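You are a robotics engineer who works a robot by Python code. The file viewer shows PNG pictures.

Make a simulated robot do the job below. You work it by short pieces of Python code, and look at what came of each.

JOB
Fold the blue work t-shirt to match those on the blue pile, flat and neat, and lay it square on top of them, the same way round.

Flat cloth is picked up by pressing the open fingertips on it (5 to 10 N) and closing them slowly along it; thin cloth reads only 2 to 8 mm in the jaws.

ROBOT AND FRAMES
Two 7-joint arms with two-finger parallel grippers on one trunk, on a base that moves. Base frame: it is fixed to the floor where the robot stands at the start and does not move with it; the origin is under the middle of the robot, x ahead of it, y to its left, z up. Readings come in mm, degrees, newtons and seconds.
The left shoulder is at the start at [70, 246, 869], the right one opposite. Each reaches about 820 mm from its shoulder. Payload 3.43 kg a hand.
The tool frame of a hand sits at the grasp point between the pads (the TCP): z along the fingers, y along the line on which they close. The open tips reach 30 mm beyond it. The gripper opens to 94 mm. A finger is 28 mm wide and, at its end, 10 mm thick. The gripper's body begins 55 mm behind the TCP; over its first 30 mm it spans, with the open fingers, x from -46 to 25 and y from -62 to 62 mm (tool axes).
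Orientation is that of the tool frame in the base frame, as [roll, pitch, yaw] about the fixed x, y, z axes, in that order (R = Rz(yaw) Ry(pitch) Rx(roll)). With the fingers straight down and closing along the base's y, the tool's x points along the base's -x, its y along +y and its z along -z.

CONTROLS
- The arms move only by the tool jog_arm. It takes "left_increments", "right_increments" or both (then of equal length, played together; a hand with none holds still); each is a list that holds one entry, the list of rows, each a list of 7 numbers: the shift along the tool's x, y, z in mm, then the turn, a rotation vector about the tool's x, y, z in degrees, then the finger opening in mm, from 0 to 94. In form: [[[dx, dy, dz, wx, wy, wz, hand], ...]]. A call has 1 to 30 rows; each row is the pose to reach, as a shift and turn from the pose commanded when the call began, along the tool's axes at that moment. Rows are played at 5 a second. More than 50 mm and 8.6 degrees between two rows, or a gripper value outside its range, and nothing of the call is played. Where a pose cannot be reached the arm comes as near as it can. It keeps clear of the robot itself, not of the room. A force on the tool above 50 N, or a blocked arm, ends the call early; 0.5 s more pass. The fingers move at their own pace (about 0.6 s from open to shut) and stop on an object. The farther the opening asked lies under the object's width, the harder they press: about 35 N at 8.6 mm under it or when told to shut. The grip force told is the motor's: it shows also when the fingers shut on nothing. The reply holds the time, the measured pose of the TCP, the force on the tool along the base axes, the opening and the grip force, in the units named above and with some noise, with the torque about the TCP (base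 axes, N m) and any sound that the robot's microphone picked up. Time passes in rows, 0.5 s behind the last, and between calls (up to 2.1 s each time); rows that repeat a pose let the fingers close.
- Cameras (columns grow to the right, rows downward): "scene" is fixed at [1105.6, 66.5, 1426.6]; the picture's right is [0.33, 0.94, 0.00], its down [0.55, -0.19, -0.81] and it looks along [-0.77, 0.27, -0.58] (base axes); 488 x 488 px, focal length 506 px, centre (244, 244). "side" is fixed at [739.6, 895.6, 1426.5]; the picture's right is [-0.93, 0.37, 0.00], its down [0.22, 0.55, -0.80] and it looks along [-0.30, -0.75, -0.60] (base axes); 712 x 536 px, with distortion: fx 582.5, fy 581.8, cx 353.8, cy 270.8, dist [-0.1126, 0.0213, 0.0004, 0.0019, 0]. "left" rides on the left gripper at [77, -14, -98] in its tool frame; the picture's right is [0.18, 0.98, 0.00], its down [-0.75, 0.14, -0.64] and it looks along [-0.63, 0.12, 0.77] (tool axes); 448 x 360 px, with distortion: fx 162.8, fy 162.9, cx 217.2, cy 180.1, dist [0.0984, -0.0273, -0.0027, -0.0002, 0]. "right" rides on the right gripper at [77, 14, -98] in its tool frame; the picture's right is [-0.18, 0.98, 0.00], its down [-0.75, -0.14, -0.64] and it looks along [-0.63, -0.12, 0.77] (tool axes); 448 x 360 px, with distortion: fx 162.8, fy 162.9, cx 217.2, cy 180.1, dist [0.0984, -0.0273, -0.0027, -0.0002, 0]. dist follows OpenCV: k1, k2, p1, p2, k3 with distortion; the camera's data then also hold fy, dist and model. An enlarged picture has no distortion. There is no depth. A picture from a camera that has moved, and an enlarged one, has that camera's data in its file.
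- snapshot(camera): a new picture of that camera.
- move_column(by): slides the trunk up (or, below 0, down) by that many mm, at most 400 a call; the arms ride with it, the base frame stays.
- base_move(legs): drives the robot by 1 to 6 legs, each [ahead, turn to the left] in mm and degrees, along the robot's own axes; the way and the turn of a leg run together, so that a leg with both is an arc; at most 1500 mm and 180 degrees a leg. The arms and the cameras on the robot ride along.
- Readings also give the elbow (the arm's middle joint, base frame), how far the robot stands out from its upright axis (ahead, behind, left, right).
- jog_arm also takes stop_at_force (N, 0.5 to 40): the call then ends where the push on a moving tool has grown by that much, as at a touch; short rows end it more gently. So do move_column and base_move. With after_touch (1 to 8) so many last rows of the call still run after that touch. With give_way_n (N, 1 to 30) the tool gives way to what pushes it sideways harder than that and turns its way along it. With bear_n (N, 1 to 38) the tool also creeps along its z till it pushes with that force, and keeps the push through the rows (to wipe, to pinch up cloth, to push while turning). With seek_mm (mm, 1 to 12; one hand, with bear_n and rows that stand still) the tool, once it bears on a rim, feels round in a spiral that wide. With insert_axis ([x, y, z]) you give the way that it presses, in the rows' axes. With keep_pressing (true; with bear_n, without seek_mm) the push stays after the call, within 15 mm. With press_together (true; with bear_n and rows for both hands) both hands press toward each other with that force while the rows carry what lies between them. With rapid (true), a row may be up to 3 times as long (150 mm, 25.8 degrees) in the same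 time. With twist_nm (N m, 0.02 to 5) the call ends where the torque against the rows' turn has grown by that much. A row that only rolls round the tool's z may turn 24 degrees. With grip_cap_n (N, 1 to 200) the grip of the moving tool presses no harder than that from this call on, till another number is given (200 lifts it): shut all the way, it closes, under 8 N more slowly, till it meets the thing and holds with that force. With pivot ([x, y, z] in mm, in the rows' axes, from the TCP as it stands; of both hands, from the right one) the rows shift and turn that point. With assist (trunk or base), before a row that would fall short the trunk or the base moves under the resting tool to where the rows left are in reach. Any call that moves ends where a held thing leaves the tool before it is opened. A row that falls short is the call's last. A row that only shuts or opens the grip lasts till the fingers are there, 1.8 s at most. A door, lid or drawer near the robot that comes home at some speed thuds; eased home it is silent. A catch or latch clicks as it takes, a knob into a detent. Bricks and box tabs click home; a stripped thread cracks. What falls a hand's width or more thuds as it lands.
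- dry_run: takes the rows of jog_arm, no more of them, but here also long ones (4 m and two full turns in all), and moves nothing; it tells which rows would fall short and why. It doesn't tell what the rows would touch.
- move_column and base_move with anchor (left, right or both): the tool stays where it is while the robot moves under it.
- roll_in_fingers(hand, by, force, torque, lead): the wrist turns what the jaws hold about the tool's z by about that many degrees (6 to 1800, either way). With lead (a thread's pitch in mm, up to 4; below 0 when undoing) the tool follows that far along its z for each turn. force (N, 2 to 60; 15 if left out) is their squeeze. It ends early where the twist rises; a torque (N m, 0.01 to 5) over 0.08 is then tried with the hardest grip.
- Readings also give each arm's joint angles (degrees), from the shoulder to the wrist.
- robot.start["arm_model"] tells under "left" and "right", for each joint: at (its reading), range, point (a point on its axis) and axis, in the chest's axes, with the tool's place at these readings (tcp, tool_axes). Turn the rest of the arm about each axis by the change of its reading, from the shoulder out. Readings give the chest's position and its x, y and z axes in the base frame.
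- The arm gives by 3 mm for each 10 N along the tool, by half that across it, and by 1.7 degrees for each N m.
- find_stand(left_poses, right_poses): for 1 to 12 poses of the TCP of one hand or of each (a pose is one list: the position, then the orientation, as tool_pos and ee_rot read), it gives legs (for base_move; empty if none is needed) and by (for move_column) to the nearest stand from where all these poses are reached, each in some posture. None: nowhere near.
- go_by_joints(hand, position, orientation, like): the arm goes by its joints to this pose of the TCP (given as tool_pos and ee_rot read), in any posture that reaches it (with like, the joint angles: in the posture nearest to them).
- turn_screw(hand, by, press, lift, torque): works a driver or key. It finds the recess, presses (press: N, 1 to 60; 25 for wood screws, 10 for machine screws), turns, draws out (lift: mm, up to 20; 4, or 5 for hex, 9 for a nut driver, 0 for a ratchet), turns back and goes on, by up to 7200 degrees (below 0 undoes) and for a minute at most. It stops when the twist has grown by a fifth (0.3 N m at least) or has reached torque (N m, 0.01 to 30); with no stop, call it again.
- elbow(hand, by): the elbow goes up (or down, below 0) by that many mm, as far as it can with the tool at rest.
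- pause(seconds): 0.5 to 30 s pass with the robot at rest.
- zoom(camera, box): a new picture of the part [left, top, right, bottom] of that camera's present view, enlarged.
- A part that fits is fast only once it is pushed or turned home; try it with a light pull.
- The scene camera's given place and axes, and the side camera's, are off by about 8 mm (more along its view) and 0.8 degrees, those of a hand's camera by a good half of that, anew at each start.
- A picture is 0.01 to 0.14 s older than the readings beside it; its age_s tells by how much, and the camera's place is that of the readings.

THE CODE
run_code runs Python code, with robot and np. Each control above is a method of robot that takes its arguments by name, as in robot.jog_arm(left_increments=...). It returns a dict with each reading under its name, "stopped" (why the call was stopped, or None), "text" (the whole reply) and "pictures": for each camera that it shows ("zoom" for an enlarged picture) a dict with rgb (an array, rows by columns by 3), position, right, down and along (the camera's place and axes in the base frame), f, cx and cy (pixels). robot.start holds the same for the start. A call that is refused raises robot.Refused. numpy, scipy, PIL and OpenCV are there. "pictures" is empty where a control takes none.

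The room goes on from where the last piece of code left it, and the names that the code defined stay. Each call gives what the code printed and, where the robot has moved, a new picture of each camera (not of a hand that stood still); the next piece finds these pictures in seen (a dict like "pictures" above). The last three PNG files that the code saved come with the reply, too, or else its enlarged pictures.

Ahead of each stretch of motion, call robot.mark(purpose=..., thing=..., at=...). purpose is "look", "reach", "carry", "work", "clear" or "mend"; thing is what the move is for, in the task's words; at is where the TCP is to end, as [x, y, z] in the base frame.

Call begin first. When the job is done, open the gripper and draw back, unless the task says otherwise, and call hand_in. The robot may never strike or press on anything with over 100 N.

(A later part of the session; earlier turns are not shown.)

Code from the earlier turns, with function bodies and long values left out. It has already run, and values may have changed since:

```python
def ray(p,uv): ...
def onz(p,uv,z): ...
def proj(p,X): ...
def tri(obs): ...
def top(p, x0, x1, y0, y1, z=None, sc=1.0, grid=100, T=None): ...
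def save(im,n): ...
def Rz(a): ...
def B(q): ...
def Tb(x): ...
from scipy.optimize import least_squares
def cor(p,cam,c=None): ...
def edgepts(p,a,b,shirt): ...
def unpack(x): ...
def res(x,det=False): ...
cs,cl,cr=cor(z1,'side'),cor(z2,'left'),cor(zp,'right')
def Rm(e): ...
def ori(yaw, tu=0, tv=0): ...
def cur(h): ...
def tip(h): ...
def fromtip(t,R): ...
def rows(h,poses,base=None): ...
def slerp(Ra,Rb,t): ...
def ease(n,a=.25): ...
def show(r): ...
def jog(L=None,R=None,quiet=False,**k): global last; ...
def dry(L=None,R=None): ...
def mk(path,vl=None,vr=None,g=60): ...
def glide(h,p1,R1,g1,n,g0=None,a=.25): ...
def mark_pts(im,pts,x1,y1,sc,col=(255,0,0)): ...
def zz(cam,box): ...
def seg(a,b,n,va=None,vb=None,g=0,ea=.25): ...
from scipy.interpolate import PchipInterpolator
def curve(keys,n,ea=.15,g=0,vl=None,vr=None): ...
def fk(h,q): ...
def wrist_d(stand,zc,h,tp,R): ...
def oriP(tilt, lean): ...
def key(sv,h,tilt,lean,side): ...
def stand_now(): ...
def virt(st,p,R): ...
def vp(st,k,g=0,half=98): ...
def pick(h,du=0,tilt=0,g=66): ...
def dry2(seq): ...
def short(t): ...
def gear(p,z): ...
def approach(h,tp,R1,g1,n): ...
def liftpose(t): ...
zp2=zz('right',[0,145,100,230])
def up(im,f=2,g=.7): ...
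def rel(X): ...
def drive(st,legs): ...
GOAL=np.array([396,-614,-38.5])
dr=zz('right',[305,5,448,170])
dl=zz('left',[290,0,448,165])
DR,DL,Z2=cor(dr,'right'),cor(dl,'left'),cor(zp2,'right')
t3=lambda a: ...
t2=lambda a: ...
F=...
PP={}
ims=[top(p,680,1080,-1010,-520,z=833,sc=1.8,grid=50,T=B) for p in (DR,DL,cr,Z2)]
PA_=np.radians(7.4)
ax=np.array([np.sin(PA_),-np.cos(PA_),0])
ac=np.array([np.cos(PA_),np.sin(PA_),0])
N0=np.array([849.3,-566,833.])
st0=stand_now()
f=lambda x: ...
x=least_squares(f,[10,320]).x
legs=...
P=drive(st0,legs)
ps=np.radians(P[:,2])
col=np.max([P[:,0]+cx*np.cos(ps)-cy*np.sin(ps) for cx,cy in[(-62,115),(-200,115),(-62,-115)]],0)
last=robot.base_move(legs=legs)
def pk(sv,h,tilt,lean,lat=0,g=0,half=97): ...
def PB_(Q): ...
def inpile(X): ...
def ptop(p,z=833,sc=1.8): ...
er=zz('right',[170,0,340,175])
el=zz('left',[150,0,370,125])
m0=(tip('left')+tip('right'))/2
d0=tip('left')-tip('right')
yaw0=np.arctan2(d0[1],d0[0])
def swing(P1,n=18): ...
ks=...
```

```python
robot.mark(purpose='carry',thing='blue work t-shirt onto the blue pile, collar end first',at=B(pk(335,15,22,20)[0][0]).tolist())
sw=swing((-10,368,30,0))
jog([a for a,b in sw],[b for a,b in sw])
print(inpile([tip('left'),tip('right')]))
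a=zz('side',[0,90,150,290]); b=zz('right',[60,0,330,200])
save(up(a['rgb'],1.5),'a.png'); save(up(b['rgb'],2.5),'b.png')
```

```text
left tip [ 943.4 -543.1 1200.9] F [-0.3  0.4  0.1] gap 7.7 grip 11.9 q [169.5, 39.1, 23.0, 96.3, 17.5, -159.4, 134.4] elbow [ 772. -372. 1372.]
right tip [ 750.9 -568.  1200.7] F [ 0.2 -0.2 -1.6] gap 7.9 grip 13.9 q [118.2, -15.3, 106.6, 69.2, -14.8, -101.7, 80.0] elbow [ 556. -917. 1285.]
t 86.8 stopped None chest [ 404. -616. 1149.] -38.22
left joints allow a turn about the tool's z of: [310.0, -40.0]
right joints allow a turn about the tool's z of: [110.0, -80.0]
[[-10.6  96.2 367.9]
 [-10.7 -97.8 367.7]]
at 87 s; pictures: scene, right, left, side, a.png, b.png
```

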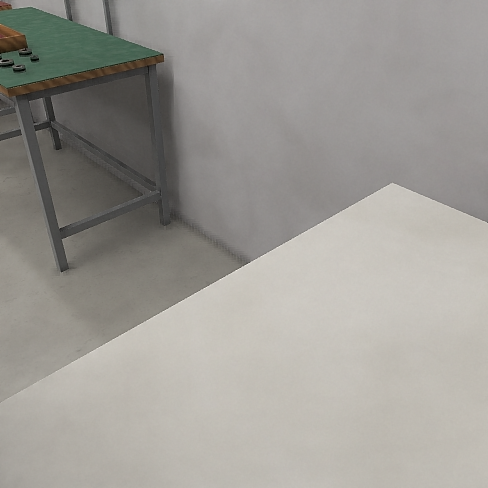

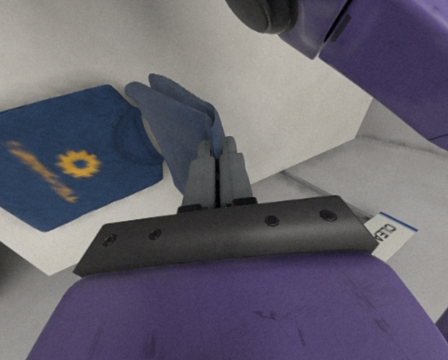

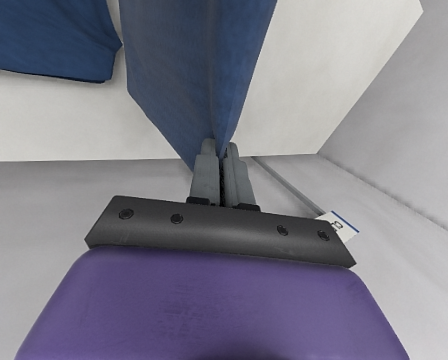

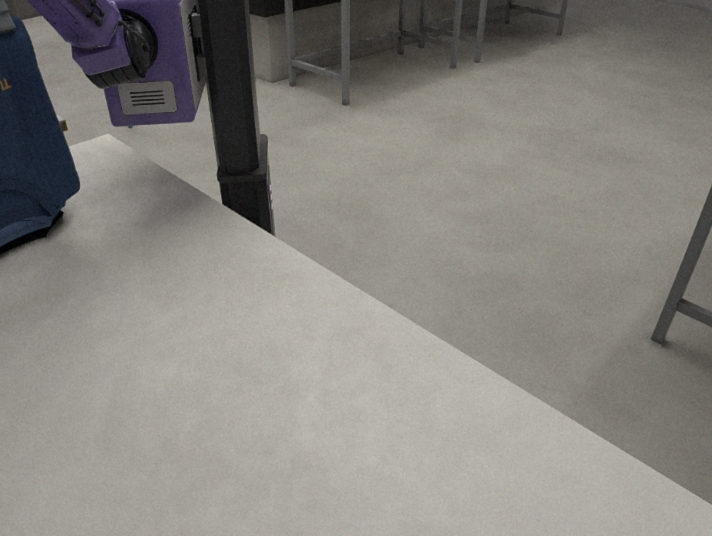

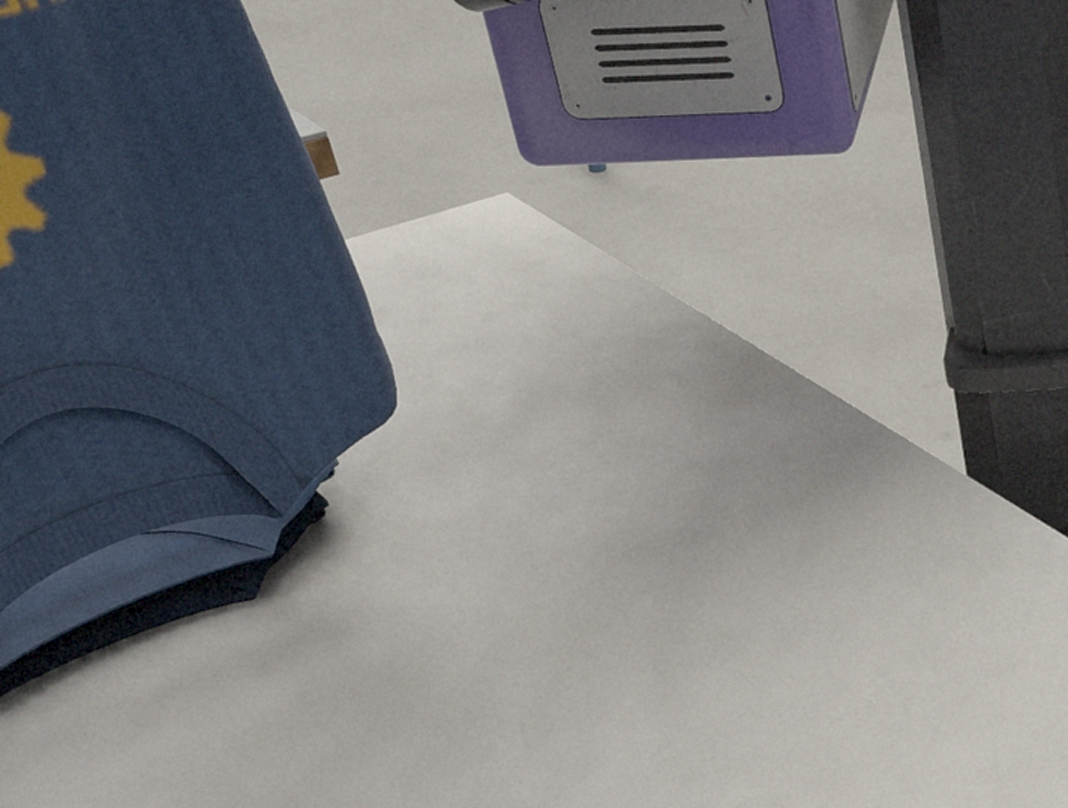

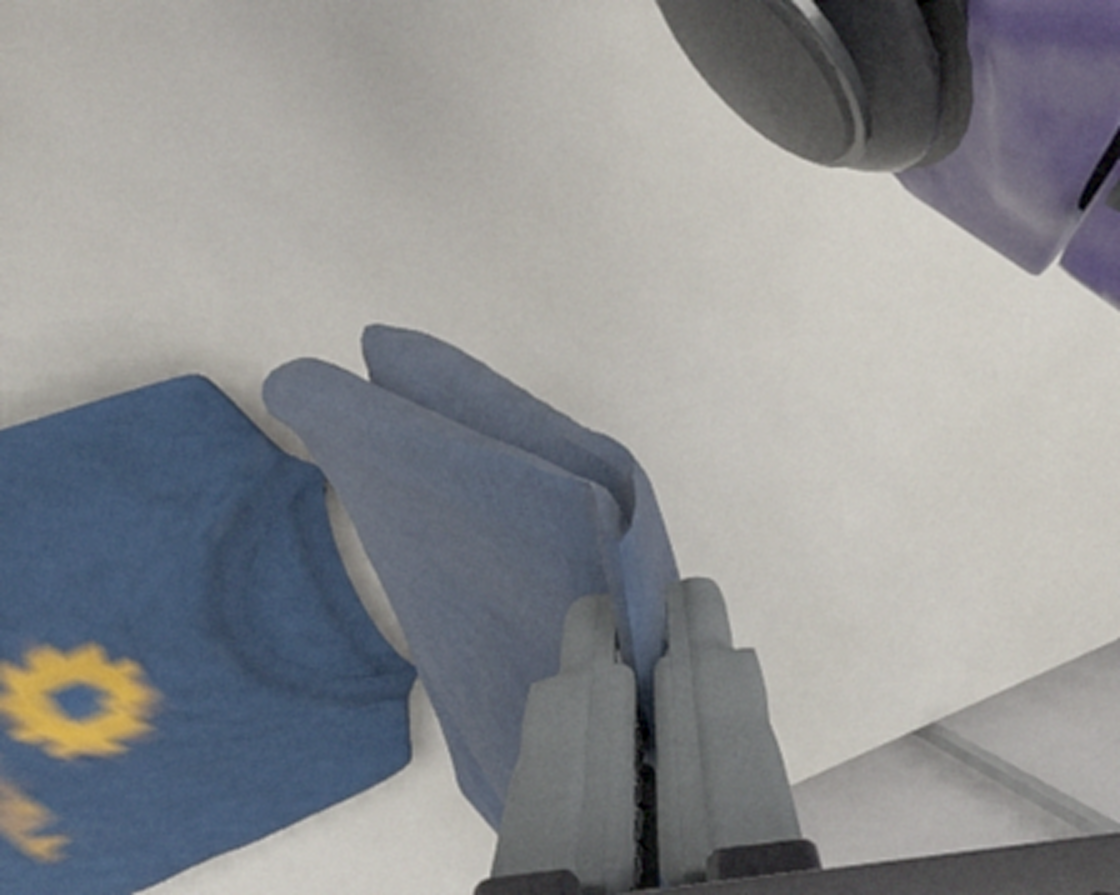

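```python
np.set_printoptions(precision=1)
bb=cor(b,'right')
print('hem near/mid/far',inpile(Tb(onz(bb,np.array([(262,392),(305,358),(328,480),(412,660),(457,775)])/2.5,888))))
print('shoulder near',inpile(Tb(onz(bb,np.array([(365,330),(372,378)])/2.5,890))))
print('left cam hem far',inpile(Tb(onz(cor(seen['left'],'left'),[(127,90),(122,20)],890))))
X,e=tri([(cor(a,'side'),np.array((395,410))/1.5),(bb,np.array((372,325))/2.5)]); print('shoulder near tri',inpile(Tb(X)),e)
b2=cor(zz('right',[60,0,330,200]),'right'); save(up(b2['rgb'],2.5),'b.png')
```

```text
hem near/mid/far [[  19.6 -128.4   55. ]
 [  -5.7 -136.8   55. ]
 [   8.6  -82.4   55. ]
 [   8.    30.5   55. ]
 [  12.9  124.5   55. ]]
shoulder near [[ -37.9 -141.4   57. ]
 [ -32.5 -121.1   57. ]]
left cam hem far [[ 14.4 134.8  57. ]
 [  4.1  32.4  57. ]]
shoulder near tri [[ -42.3 -143.2   56.8]] [array([-1. ,  0.2]), array([-0. , -0.6])]
at 87 s; pictures: b.png
```

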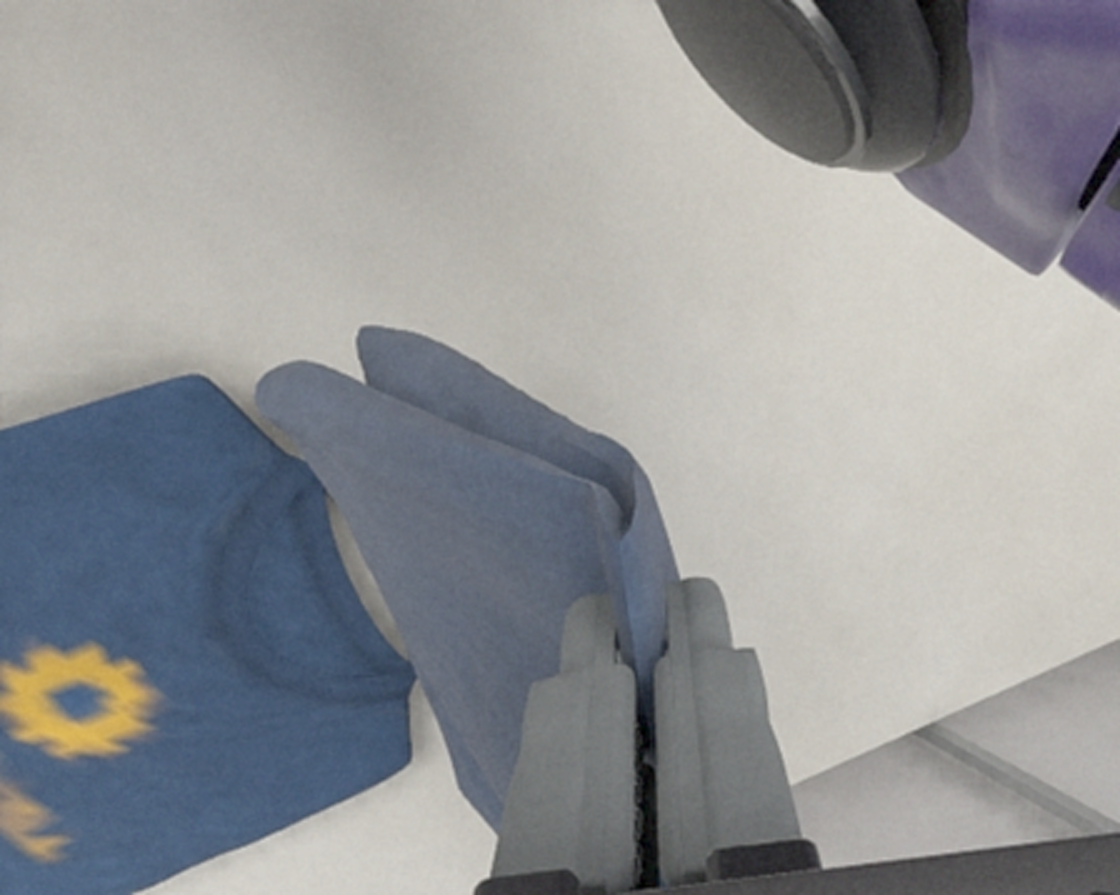

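```python
def pcurve(keys,n,ea=.2,g=0):
    keys=np.array(keys,float); s_=np.r_[0,np.cumsum(np.hypot(*np.diff(keys[:,:2],axis=0).T))]
    f=PchipInterpolator(s_,keys); return [pk(*k,g=g) for k in f(ease(n,ea)*s_[-1])]
c1=pcurve([(-10,368,30,0,0),(-8,338,30,0,2),(3,310,29,0,3),(42,284,28,1,3),(125,218,25,5,3)],16)
rest=[pk(*k) for k in [(200,155,22,9,3),(280,80,22,15,3),(340,15,22,20,3),(352,50,15,20,3)]]
t=dry2(c1+rest); print(short(t))
if t.startswith('every'):
    jog([a for a,b in c1],[b for a,b in c1])
    a=zz('side',[0,110,150,290]); b=zz('right',[100,20,370,220]); c=zz('left',[60,0,330,200])
    save(up(a['rgb'],1.5),'a.png'); save(np.hstack([up(b['rgb'],2),up(c['rgb'],2)]),'b.png')
```

```text
every row is in reach
left tip [ 963.9 -676.7 1051.5] F [-0.9  0.5  0. ] gap 7.7 grip 11.5 q [134.5, 37.6, 46.6, 93.2, -17.8, -128.3, 129.9] elbow [ 856. -456. 1304.]
right tip [ 771.9 -701.8 1051.7] F [ 0.1  0.4 -1.5] gap 7.9 grip 13.5 q [100.3, 6.3, 96.5, 93.2, -37.1, -90.9, 68.8] elbow [  530. -1032.  1204.]
t 91.0 stopped None chest [ 404. -616. 1149.] -38.22
left joints allow a turn about the tool's z of: [330.0, -100.0]
right joints allow a turn about the tool's z of: [160.0, -280.0]
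at 91 s; pictures: scene, right, left, side, a.png, b.png
```

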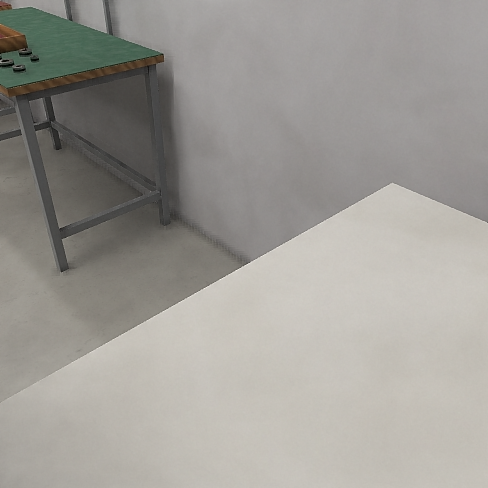

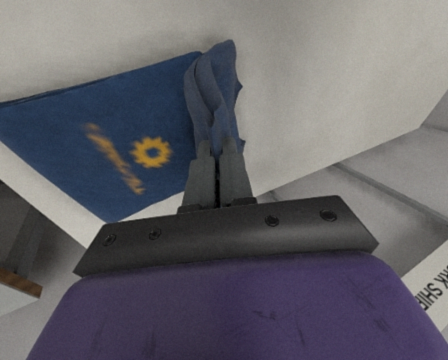

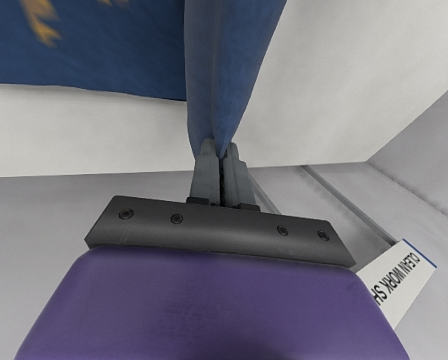

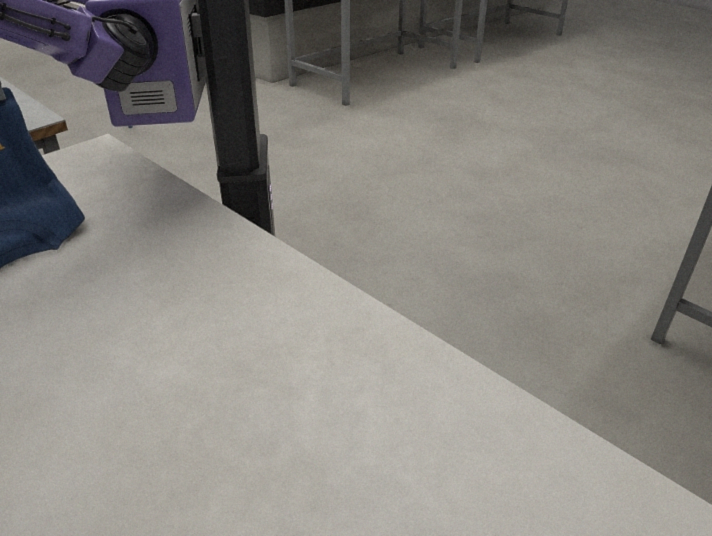

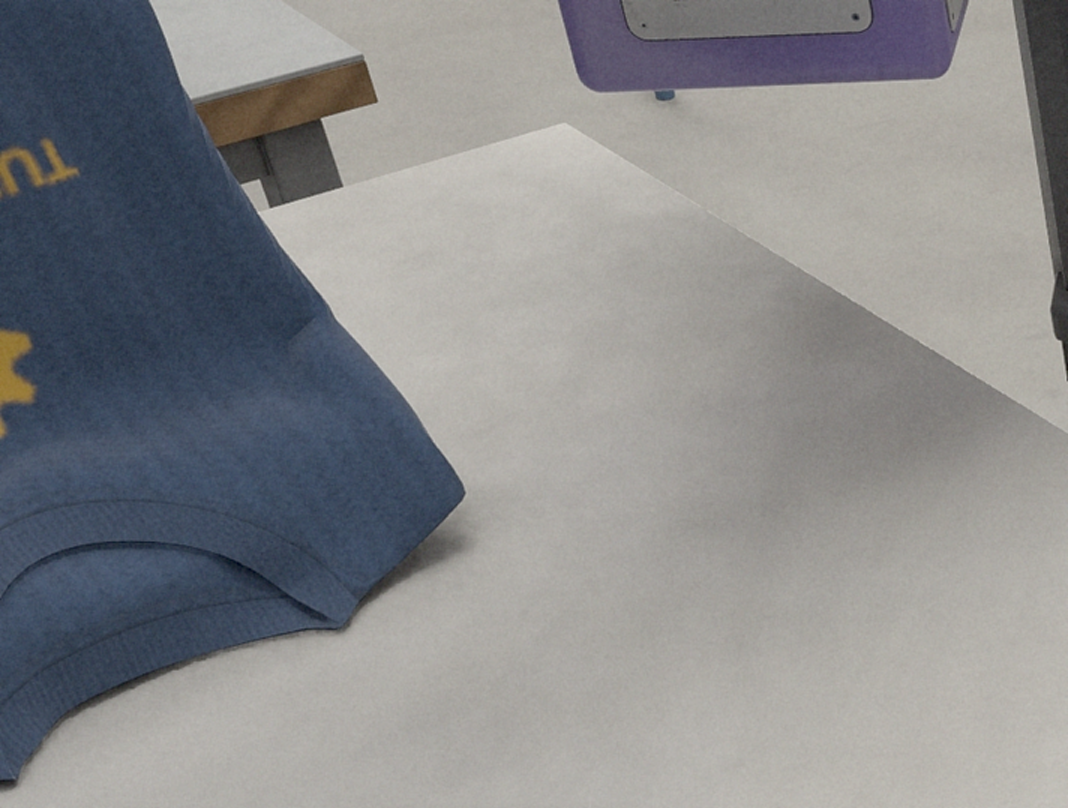

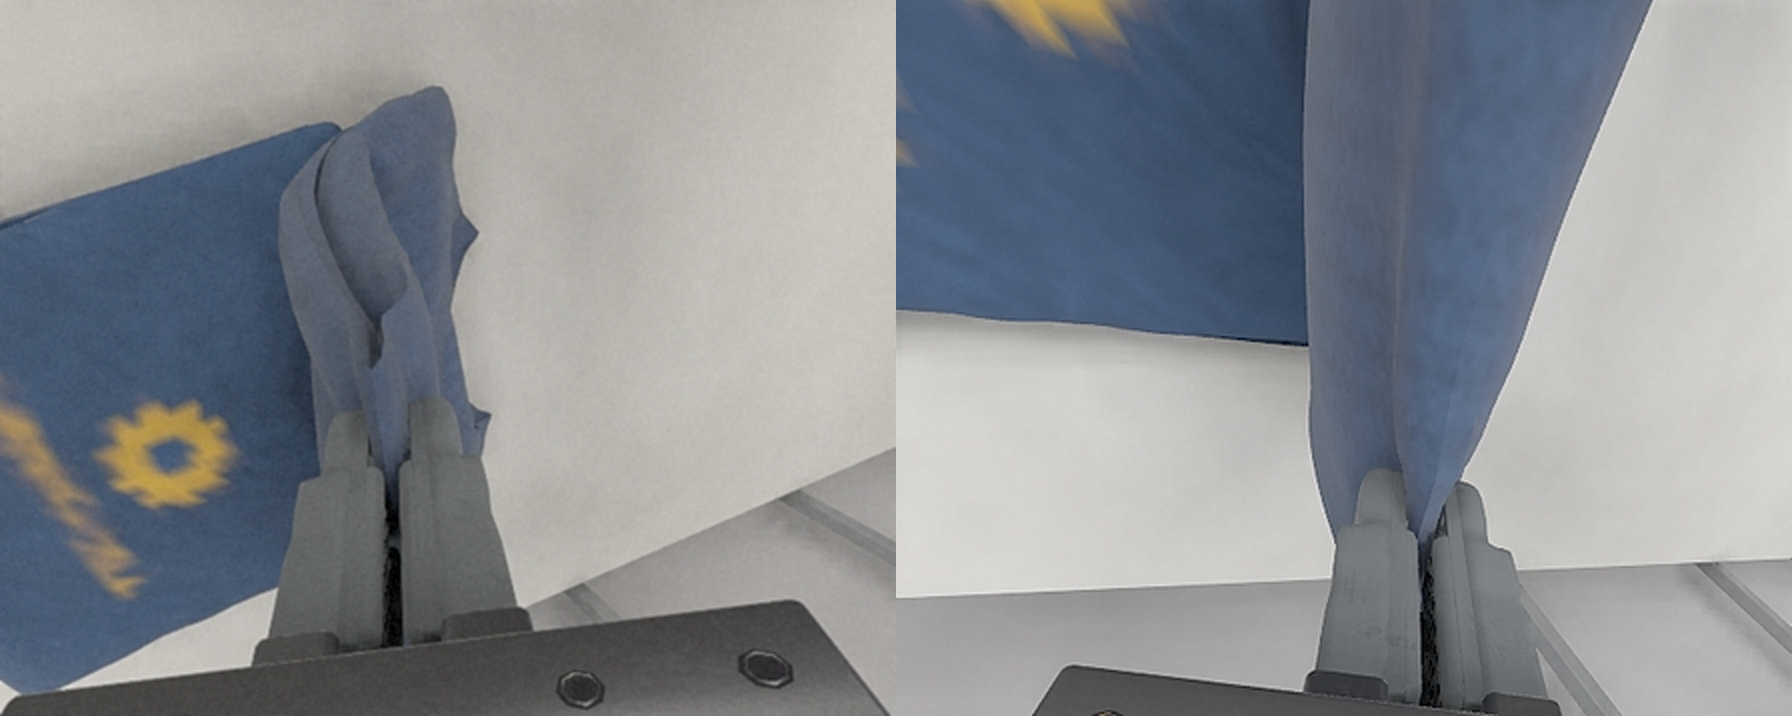

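```python
bb=cor(b,'right')
print('neck pts',inpile(Tb(onz(bb,np.array([(479,233),(491,413)])/2,803))),'shoulder',inpile(Tb(tri([(bb,np.array((440,87))/2),(cor(a,'side'),np.array((465,492))/1.5)])[0])))
c2=pcurve([(125,218,25,5,3),(210,160,23,10,3),(282,85,22,15,3),(312,42,22,19,3),(324,20,22,20,3)],18)
rest=[pk(*k) for k in [(340,18,22,20,3),(352,50,15,20,3),(345,130,0,20,3)]]
t=dry2(c2+rest); print(short(t))
if t.startswith('every'):
    jog([a for a,b in c2],[b for a,b in c2]); print(inpile([tip('left'),tip('right')]))
    a=zz('side',[0,140,120,280]); b=zz('right',[150,50,448,250]); c=zz('left',[150,0,448,220])
    save(up(a['rgb'],1.5),'a.png'); save(np.hstack([up(b['rgb'],2),up(c['rgb'],2)]),'b.png')
```

```text
neck pts [[-57.8 -53.1 -30. ]
 [-59.3  88.3 -30. ]] shoulder [[ -29.6 -139.7  -13.5]]
every row is in reach
left tip [ 990.7 -873.7  855. ] F [-0.7  1.7  4.4] gap 8.3 grip 13.4 q [95.0, -0.7, 51.2, 44.4, -44.9, -107.3, 121.5] elbow [ 823. -665. 1156.]
right tip [ 799.  -898.4  854.8] F [1.7 1.8 2.5] gap 8.3 grip 15.4 q [73.6, 31.9, 93.1, 95.9, -68.3, -71.0, 32.9] elbow [  425. -1109.  1077.]
t 95.5 stopped None chest [ 403. -615. 1149.] -38.22
left joints allow a turn about the tool's z of: [300.0, -70.0]
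right joints allow a turn about the tool's z of: [230.0, -210.0]
[[323.3 100.6  22. ]
 [323.1 -92.7  21.8]]
at 96 s; pictures: scene, right, left, side, a.png, b.png
```

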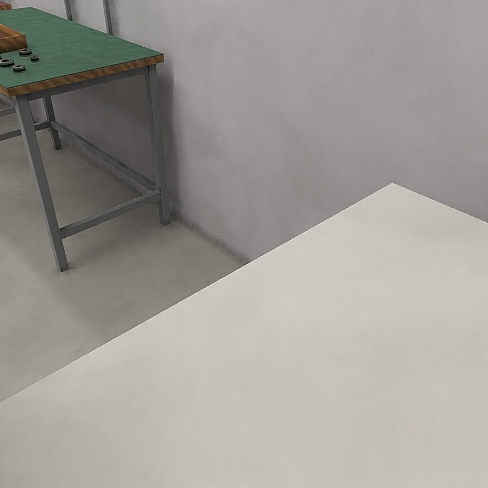

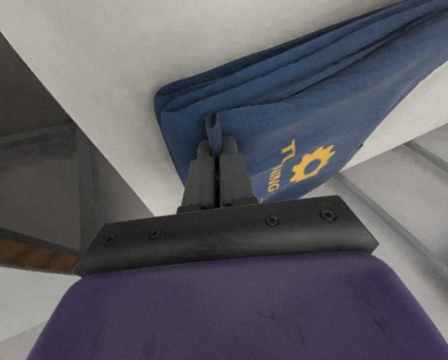

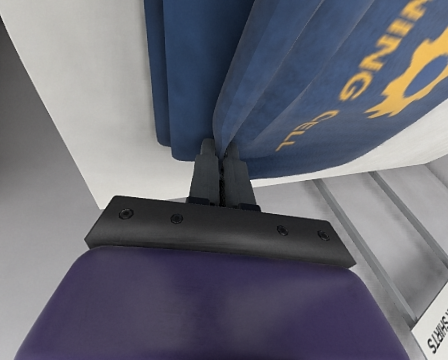

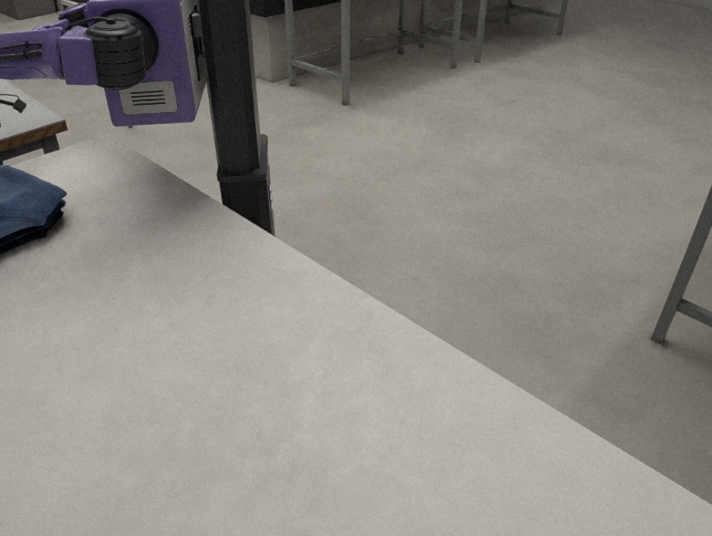

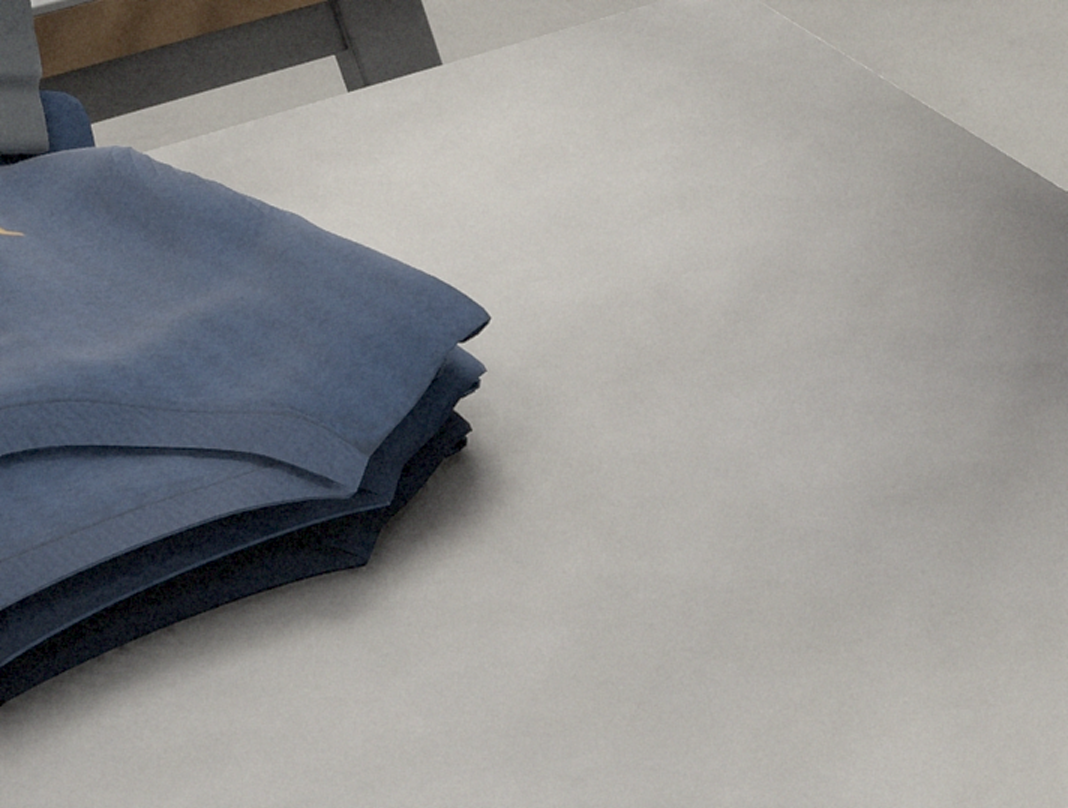

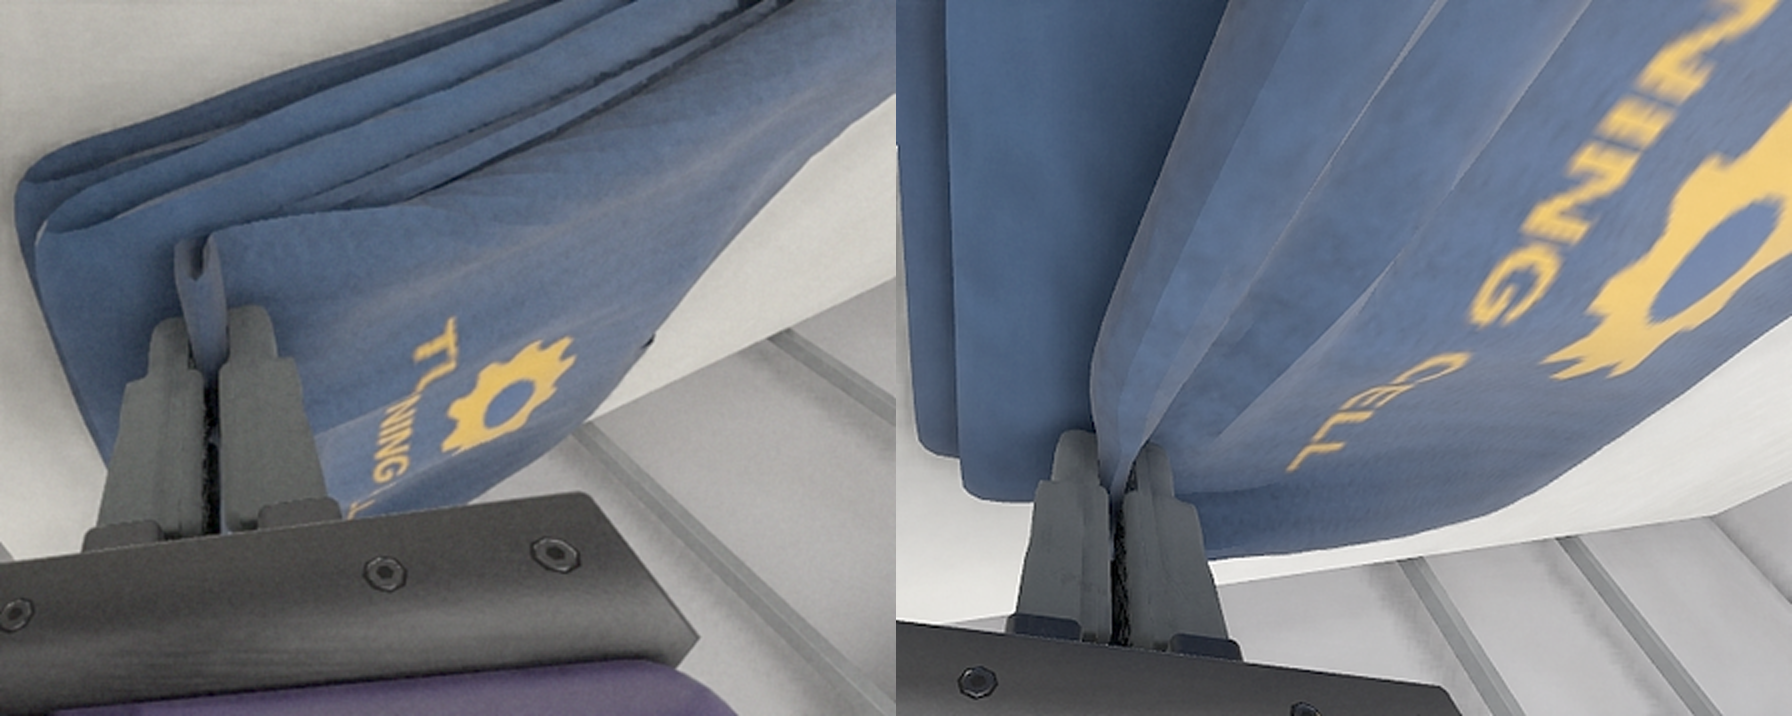

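```python
aa=cor(a,'side'); bb=cor(b,'right'); cc=cor(c,'left')
print('pile sh near, neck near',inpile(Tb(onz(aa,np.array([(486,372)])/1.5,831.5))),inpile(Tb(onz(aa,np.array([(390,503)])/1.5,822))))
for z in (835,842,849,856): print(z,'mine sh near, neck near',inpile(Tb(onz(aa,np.array([(490,318),(355,497)])/1.5,z))).ravel())
X,e=tri([(bb,np.array((513,400))/2),(cc,np.array((1737-896,258))/2)]); print('gear',inpile(Tb(X)),e)
print('ridge apex near edge',inpile(Tb(tri([(bb,np.array((196,285))/2),(aa,np.array((75,95))/1.5)])[0])))
print('pile fold end near',inpile(Tb(onz(bb,np.array([(42,232),(50,300),(75,380)])/2,831))))
print('pile fold end far',inpile(Tb(onz(cc,np.array([(962-896,480),(950-896,250),(1010-896,501)])/2,831))))
save(np.hstack([ptop(bb,852),ptop(cc,852)]),'ptop.png')
```

```text
pile sh near, neck near [[  39.  -141.9   -1.5]] [[ -4.  -77.6 -11. ]]
835 mine sh near, neck near [  70.1 -162.6    2.   -14.   -63.7    2. ]
842 mine sh near, neck near [  56.3 -156.9    9.   -26.7  -59.2    9. ]
849 mine sh near, neck near [  42.5 -151.2   16.   -39.5  -54.7   16. ]
856 mine sh near, neck near [  28.8 -145.5   23.   -52.2  -50.2   23. ]
gear [[174.3  17.   31.9]] [array([0.6, 0.4]), array([-1.1, -1. ])]
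ridge apex near edge [[ 326.6 -136.    32.7]]
pile fold end near [[ 351.  -133.1   -2. ]
 [ 356.2 -114.5   -2. ]
 [ 360.2  -83.1   -2. ]]
pile fold end far [[358.1 123.6  -2. ]
 [361.4  48.1  -2. ]
 [340.9 138.7  -2. ]]
at 96 s; pictures: ptop.png
```

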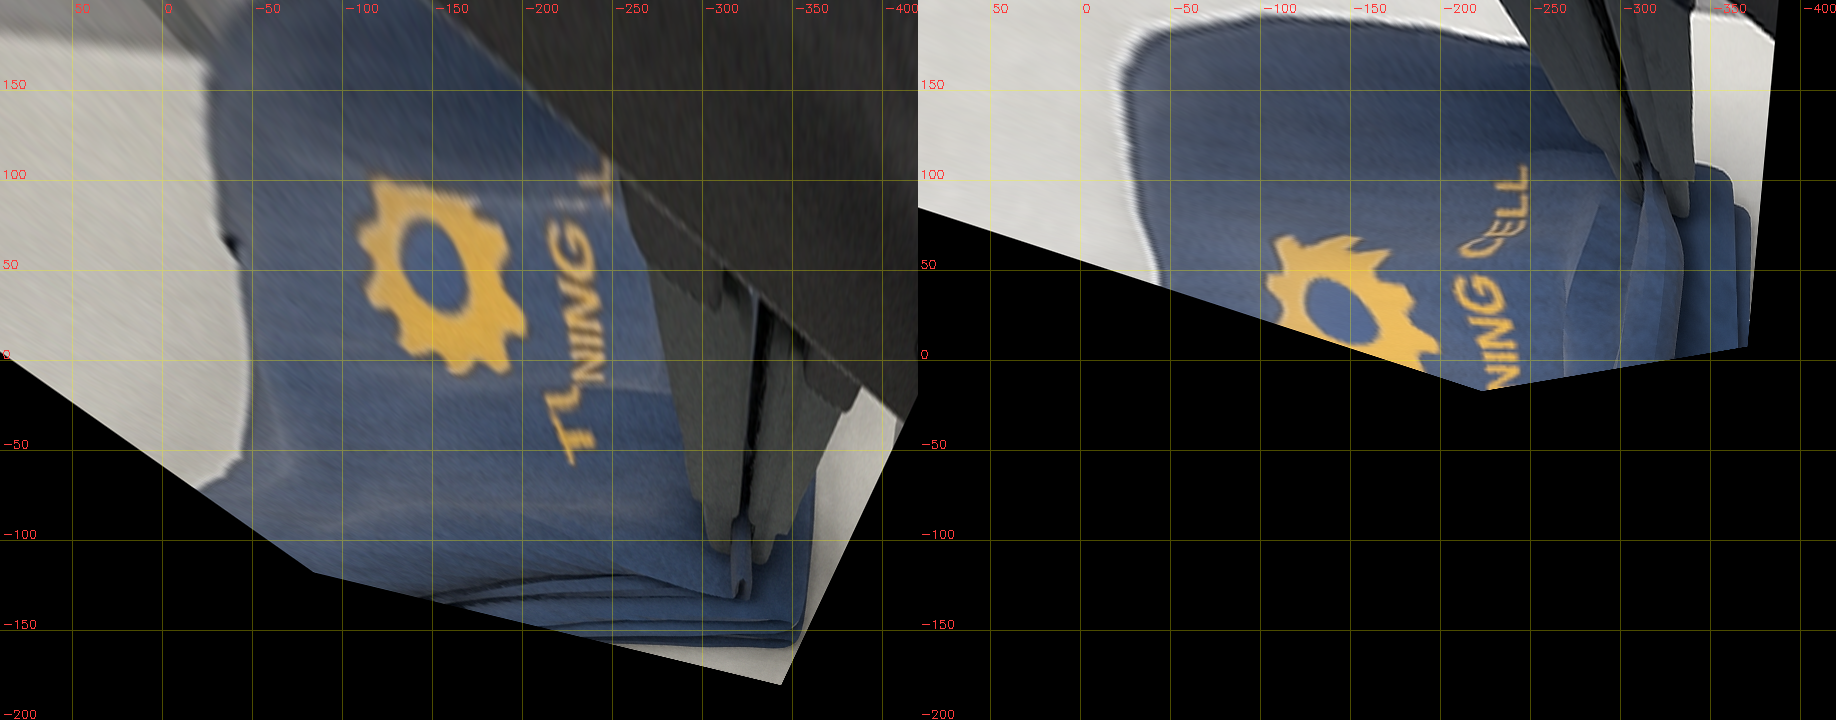

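```python
c3=pcurve([(324,21,22,20,3),(329,30,23,20,2),(335,31,24,20,0),(340,28,25,20,-1)],6)
rest=[pk(*k,g=26) for k in [(347,42,24,20,-1),(356,60,18,20,-1),(345,130,0,20,-1)]]
t=dry2(c3+rest); print(short(t))
if t.startswith('every'):
    jog([a for a,b in c3],[b for a,b in c3]); print(inpile([tip('left'),tip('right')]))
    a=zz('side',[0,140,120,280]); b=zz('right',[150,50,448,250]); c=zz('left',[150,0,448,220])
    save(up(a['rgb'],1.5),'a.png'); save(np.hstack([up(b['rgb'],2),up(c['rgb'],2)]),'b.png')
```

```text
every row is in reach
left tip [ 988.5 -891.4  859.3] F [-1.1  0.6  1. ] gap 7.9 grip 12.6 q [89.5, -9.3, 51.1, 27.0, -41.6, -114.2, 117.3] elbow [ 790. -695. 1128.]
right tip [ 796.2 -917.2  859.5] F [ 2.   1.  -0.7] gap 7.9 grip 13.8 q [73.4, 34.1, 94.3, 94.2, -63.3, -71.8, 28.6] elbow [  415. -1114.  1077.]
t 97.3 stopped None chest [ 404. -616. 1149.] -38.22
left joints allow a turn about the tool's z of: [290.0, -60.0]
right joints allow a turn about the tool's z of: [230.0, -210.0]
[[340.6  96.2  26.3]
 [341.4 -97.9  26.5]]
at 97 s; pictures: scene, right, left, side, a.png, b.png
```

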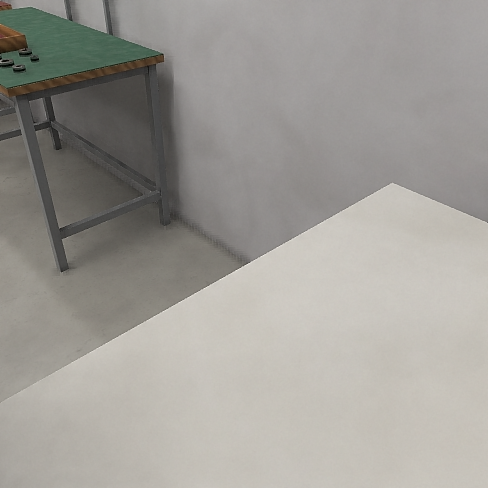

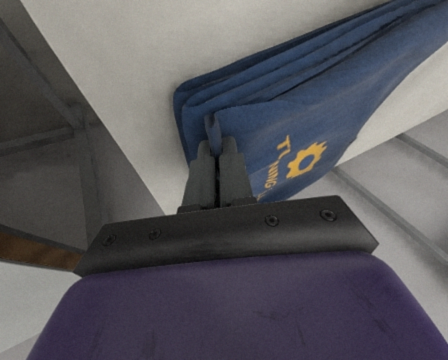

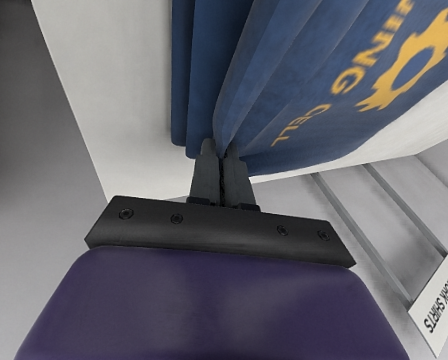

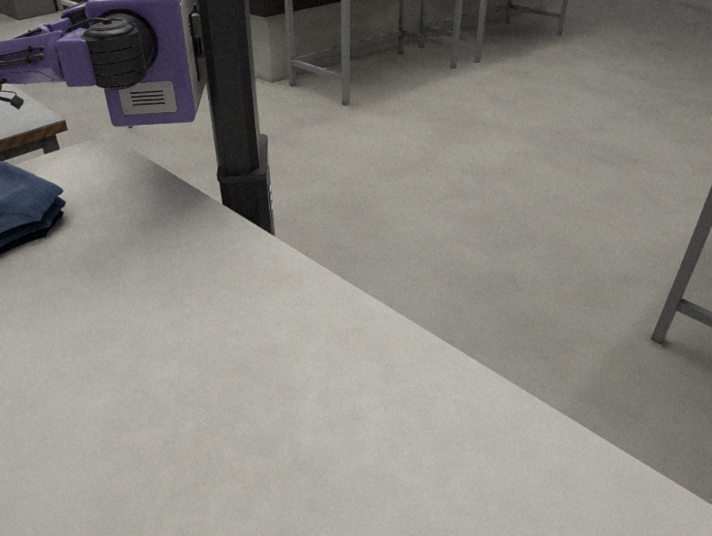

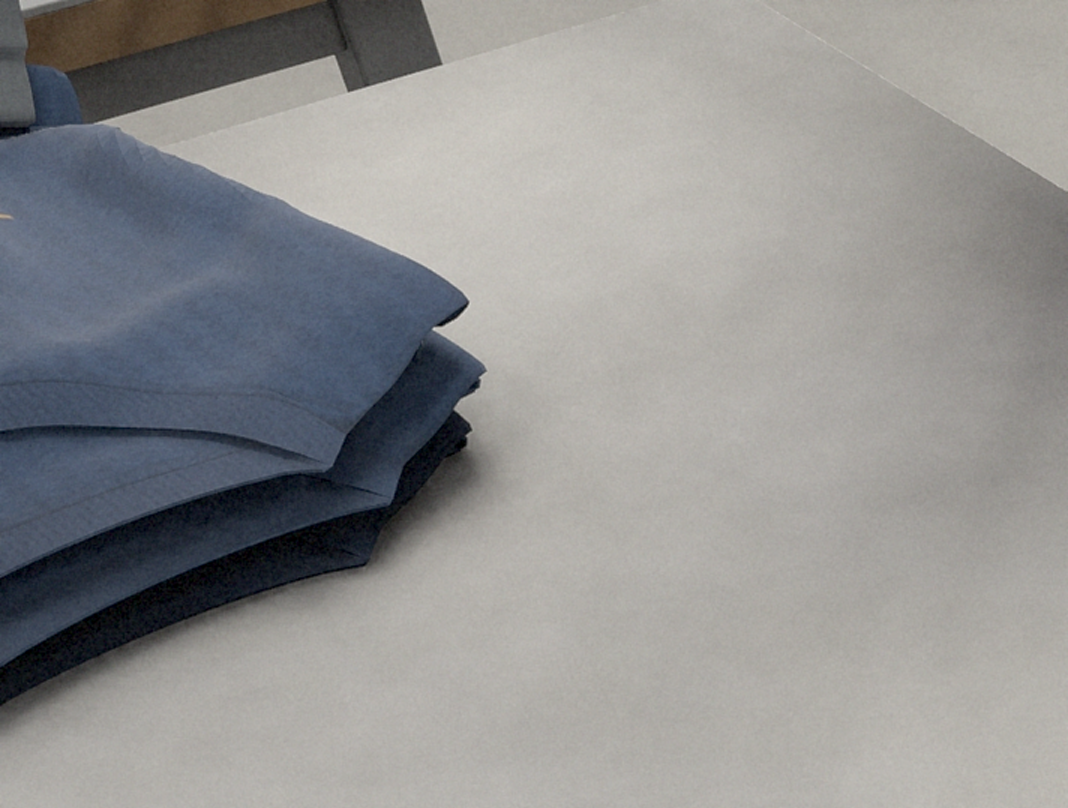

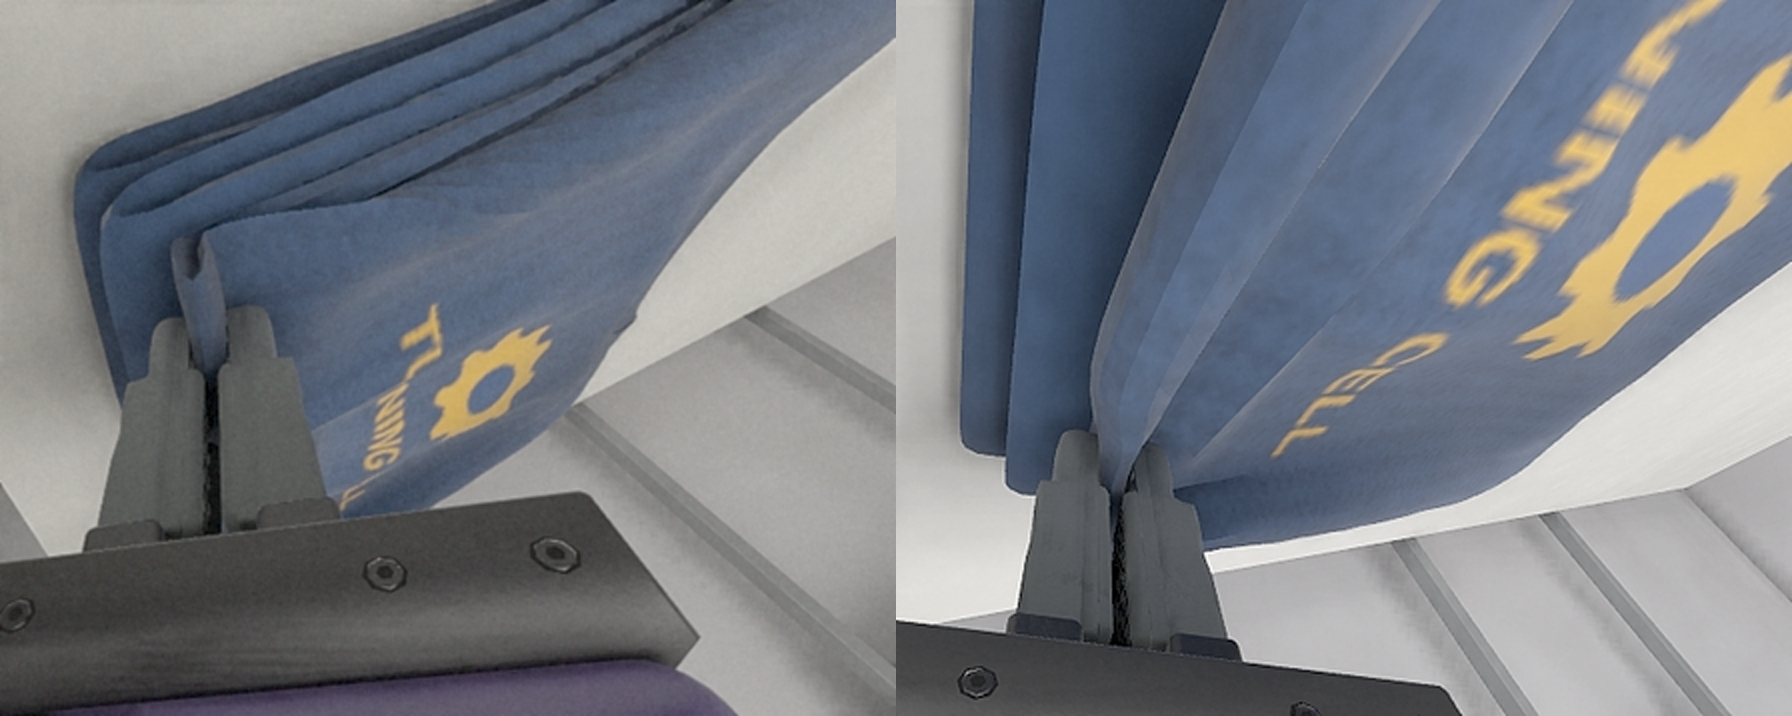

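```python
robot.mark(purpose='clear',thing='folded t-shirt on the blue pile',at=B(pk(270,270,0,8,-1)[0][0]).tolist())
ks=[((340,27,25,20,-1),18),((340,27,25,20,-1),28),((341,28,25,20,-1),28),((346,35,24,20,-3),28),((353,46,22,20,-6),30),((359,60,18,20,-10),34),((360,82,13,19,-14),42),((352,112,8,17,-18),54),((336,150,4,15,-22),66),((316,190,2,12,-26),78),((298,225,0,10,-30),88),((285,252,0,8,-33),94),((280,265,0,8,-35),94)]
c4=[pk(*k,g=g) for k,g in ks]
t=dry2(c4); print(short(t))
if t.startswith('every'):
    jog([a for a,b in c4],[b for a,b in c4]); print(inpile([tip('left'),tip('right')]))
    a=zz('side',[0,140,120,280]); save(up(a['rgb'],1.5),'a.png')
```

```text
every row is in reach
left tip [ 947.3 -837.7 1097.7] F [-0.4 -0.  -0.2] gap 94.0 grip 0.0 q [127.6, 28.2, 63.8, 81.4, -29.8, -109.2, 126.2] elbow [ 854. -513. 1303.]
right tip [ 754.4 -861.2 1098.3] F [ 0.8 -0.7 -0.5] gap 94.0 grip 0.1 q [114.8, 20.8, 91.7, 99.8, -35.1, -108.5, 69.5] elbow [  461. -1070.  1268.]
t 100.6 stopped None chest [ 404. -616. 1150.] -38.22
left joints allow a turn about the tool's z of: [340.0, -90.0]
right joints allow a turn about the tool's z of: [160.0, -280.0]
[[ 282.1   62.2  264.7]
 [ 280.5 -132.1  265.3]]
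at 101 s; pictures: scene, right, left, side, a.png
```

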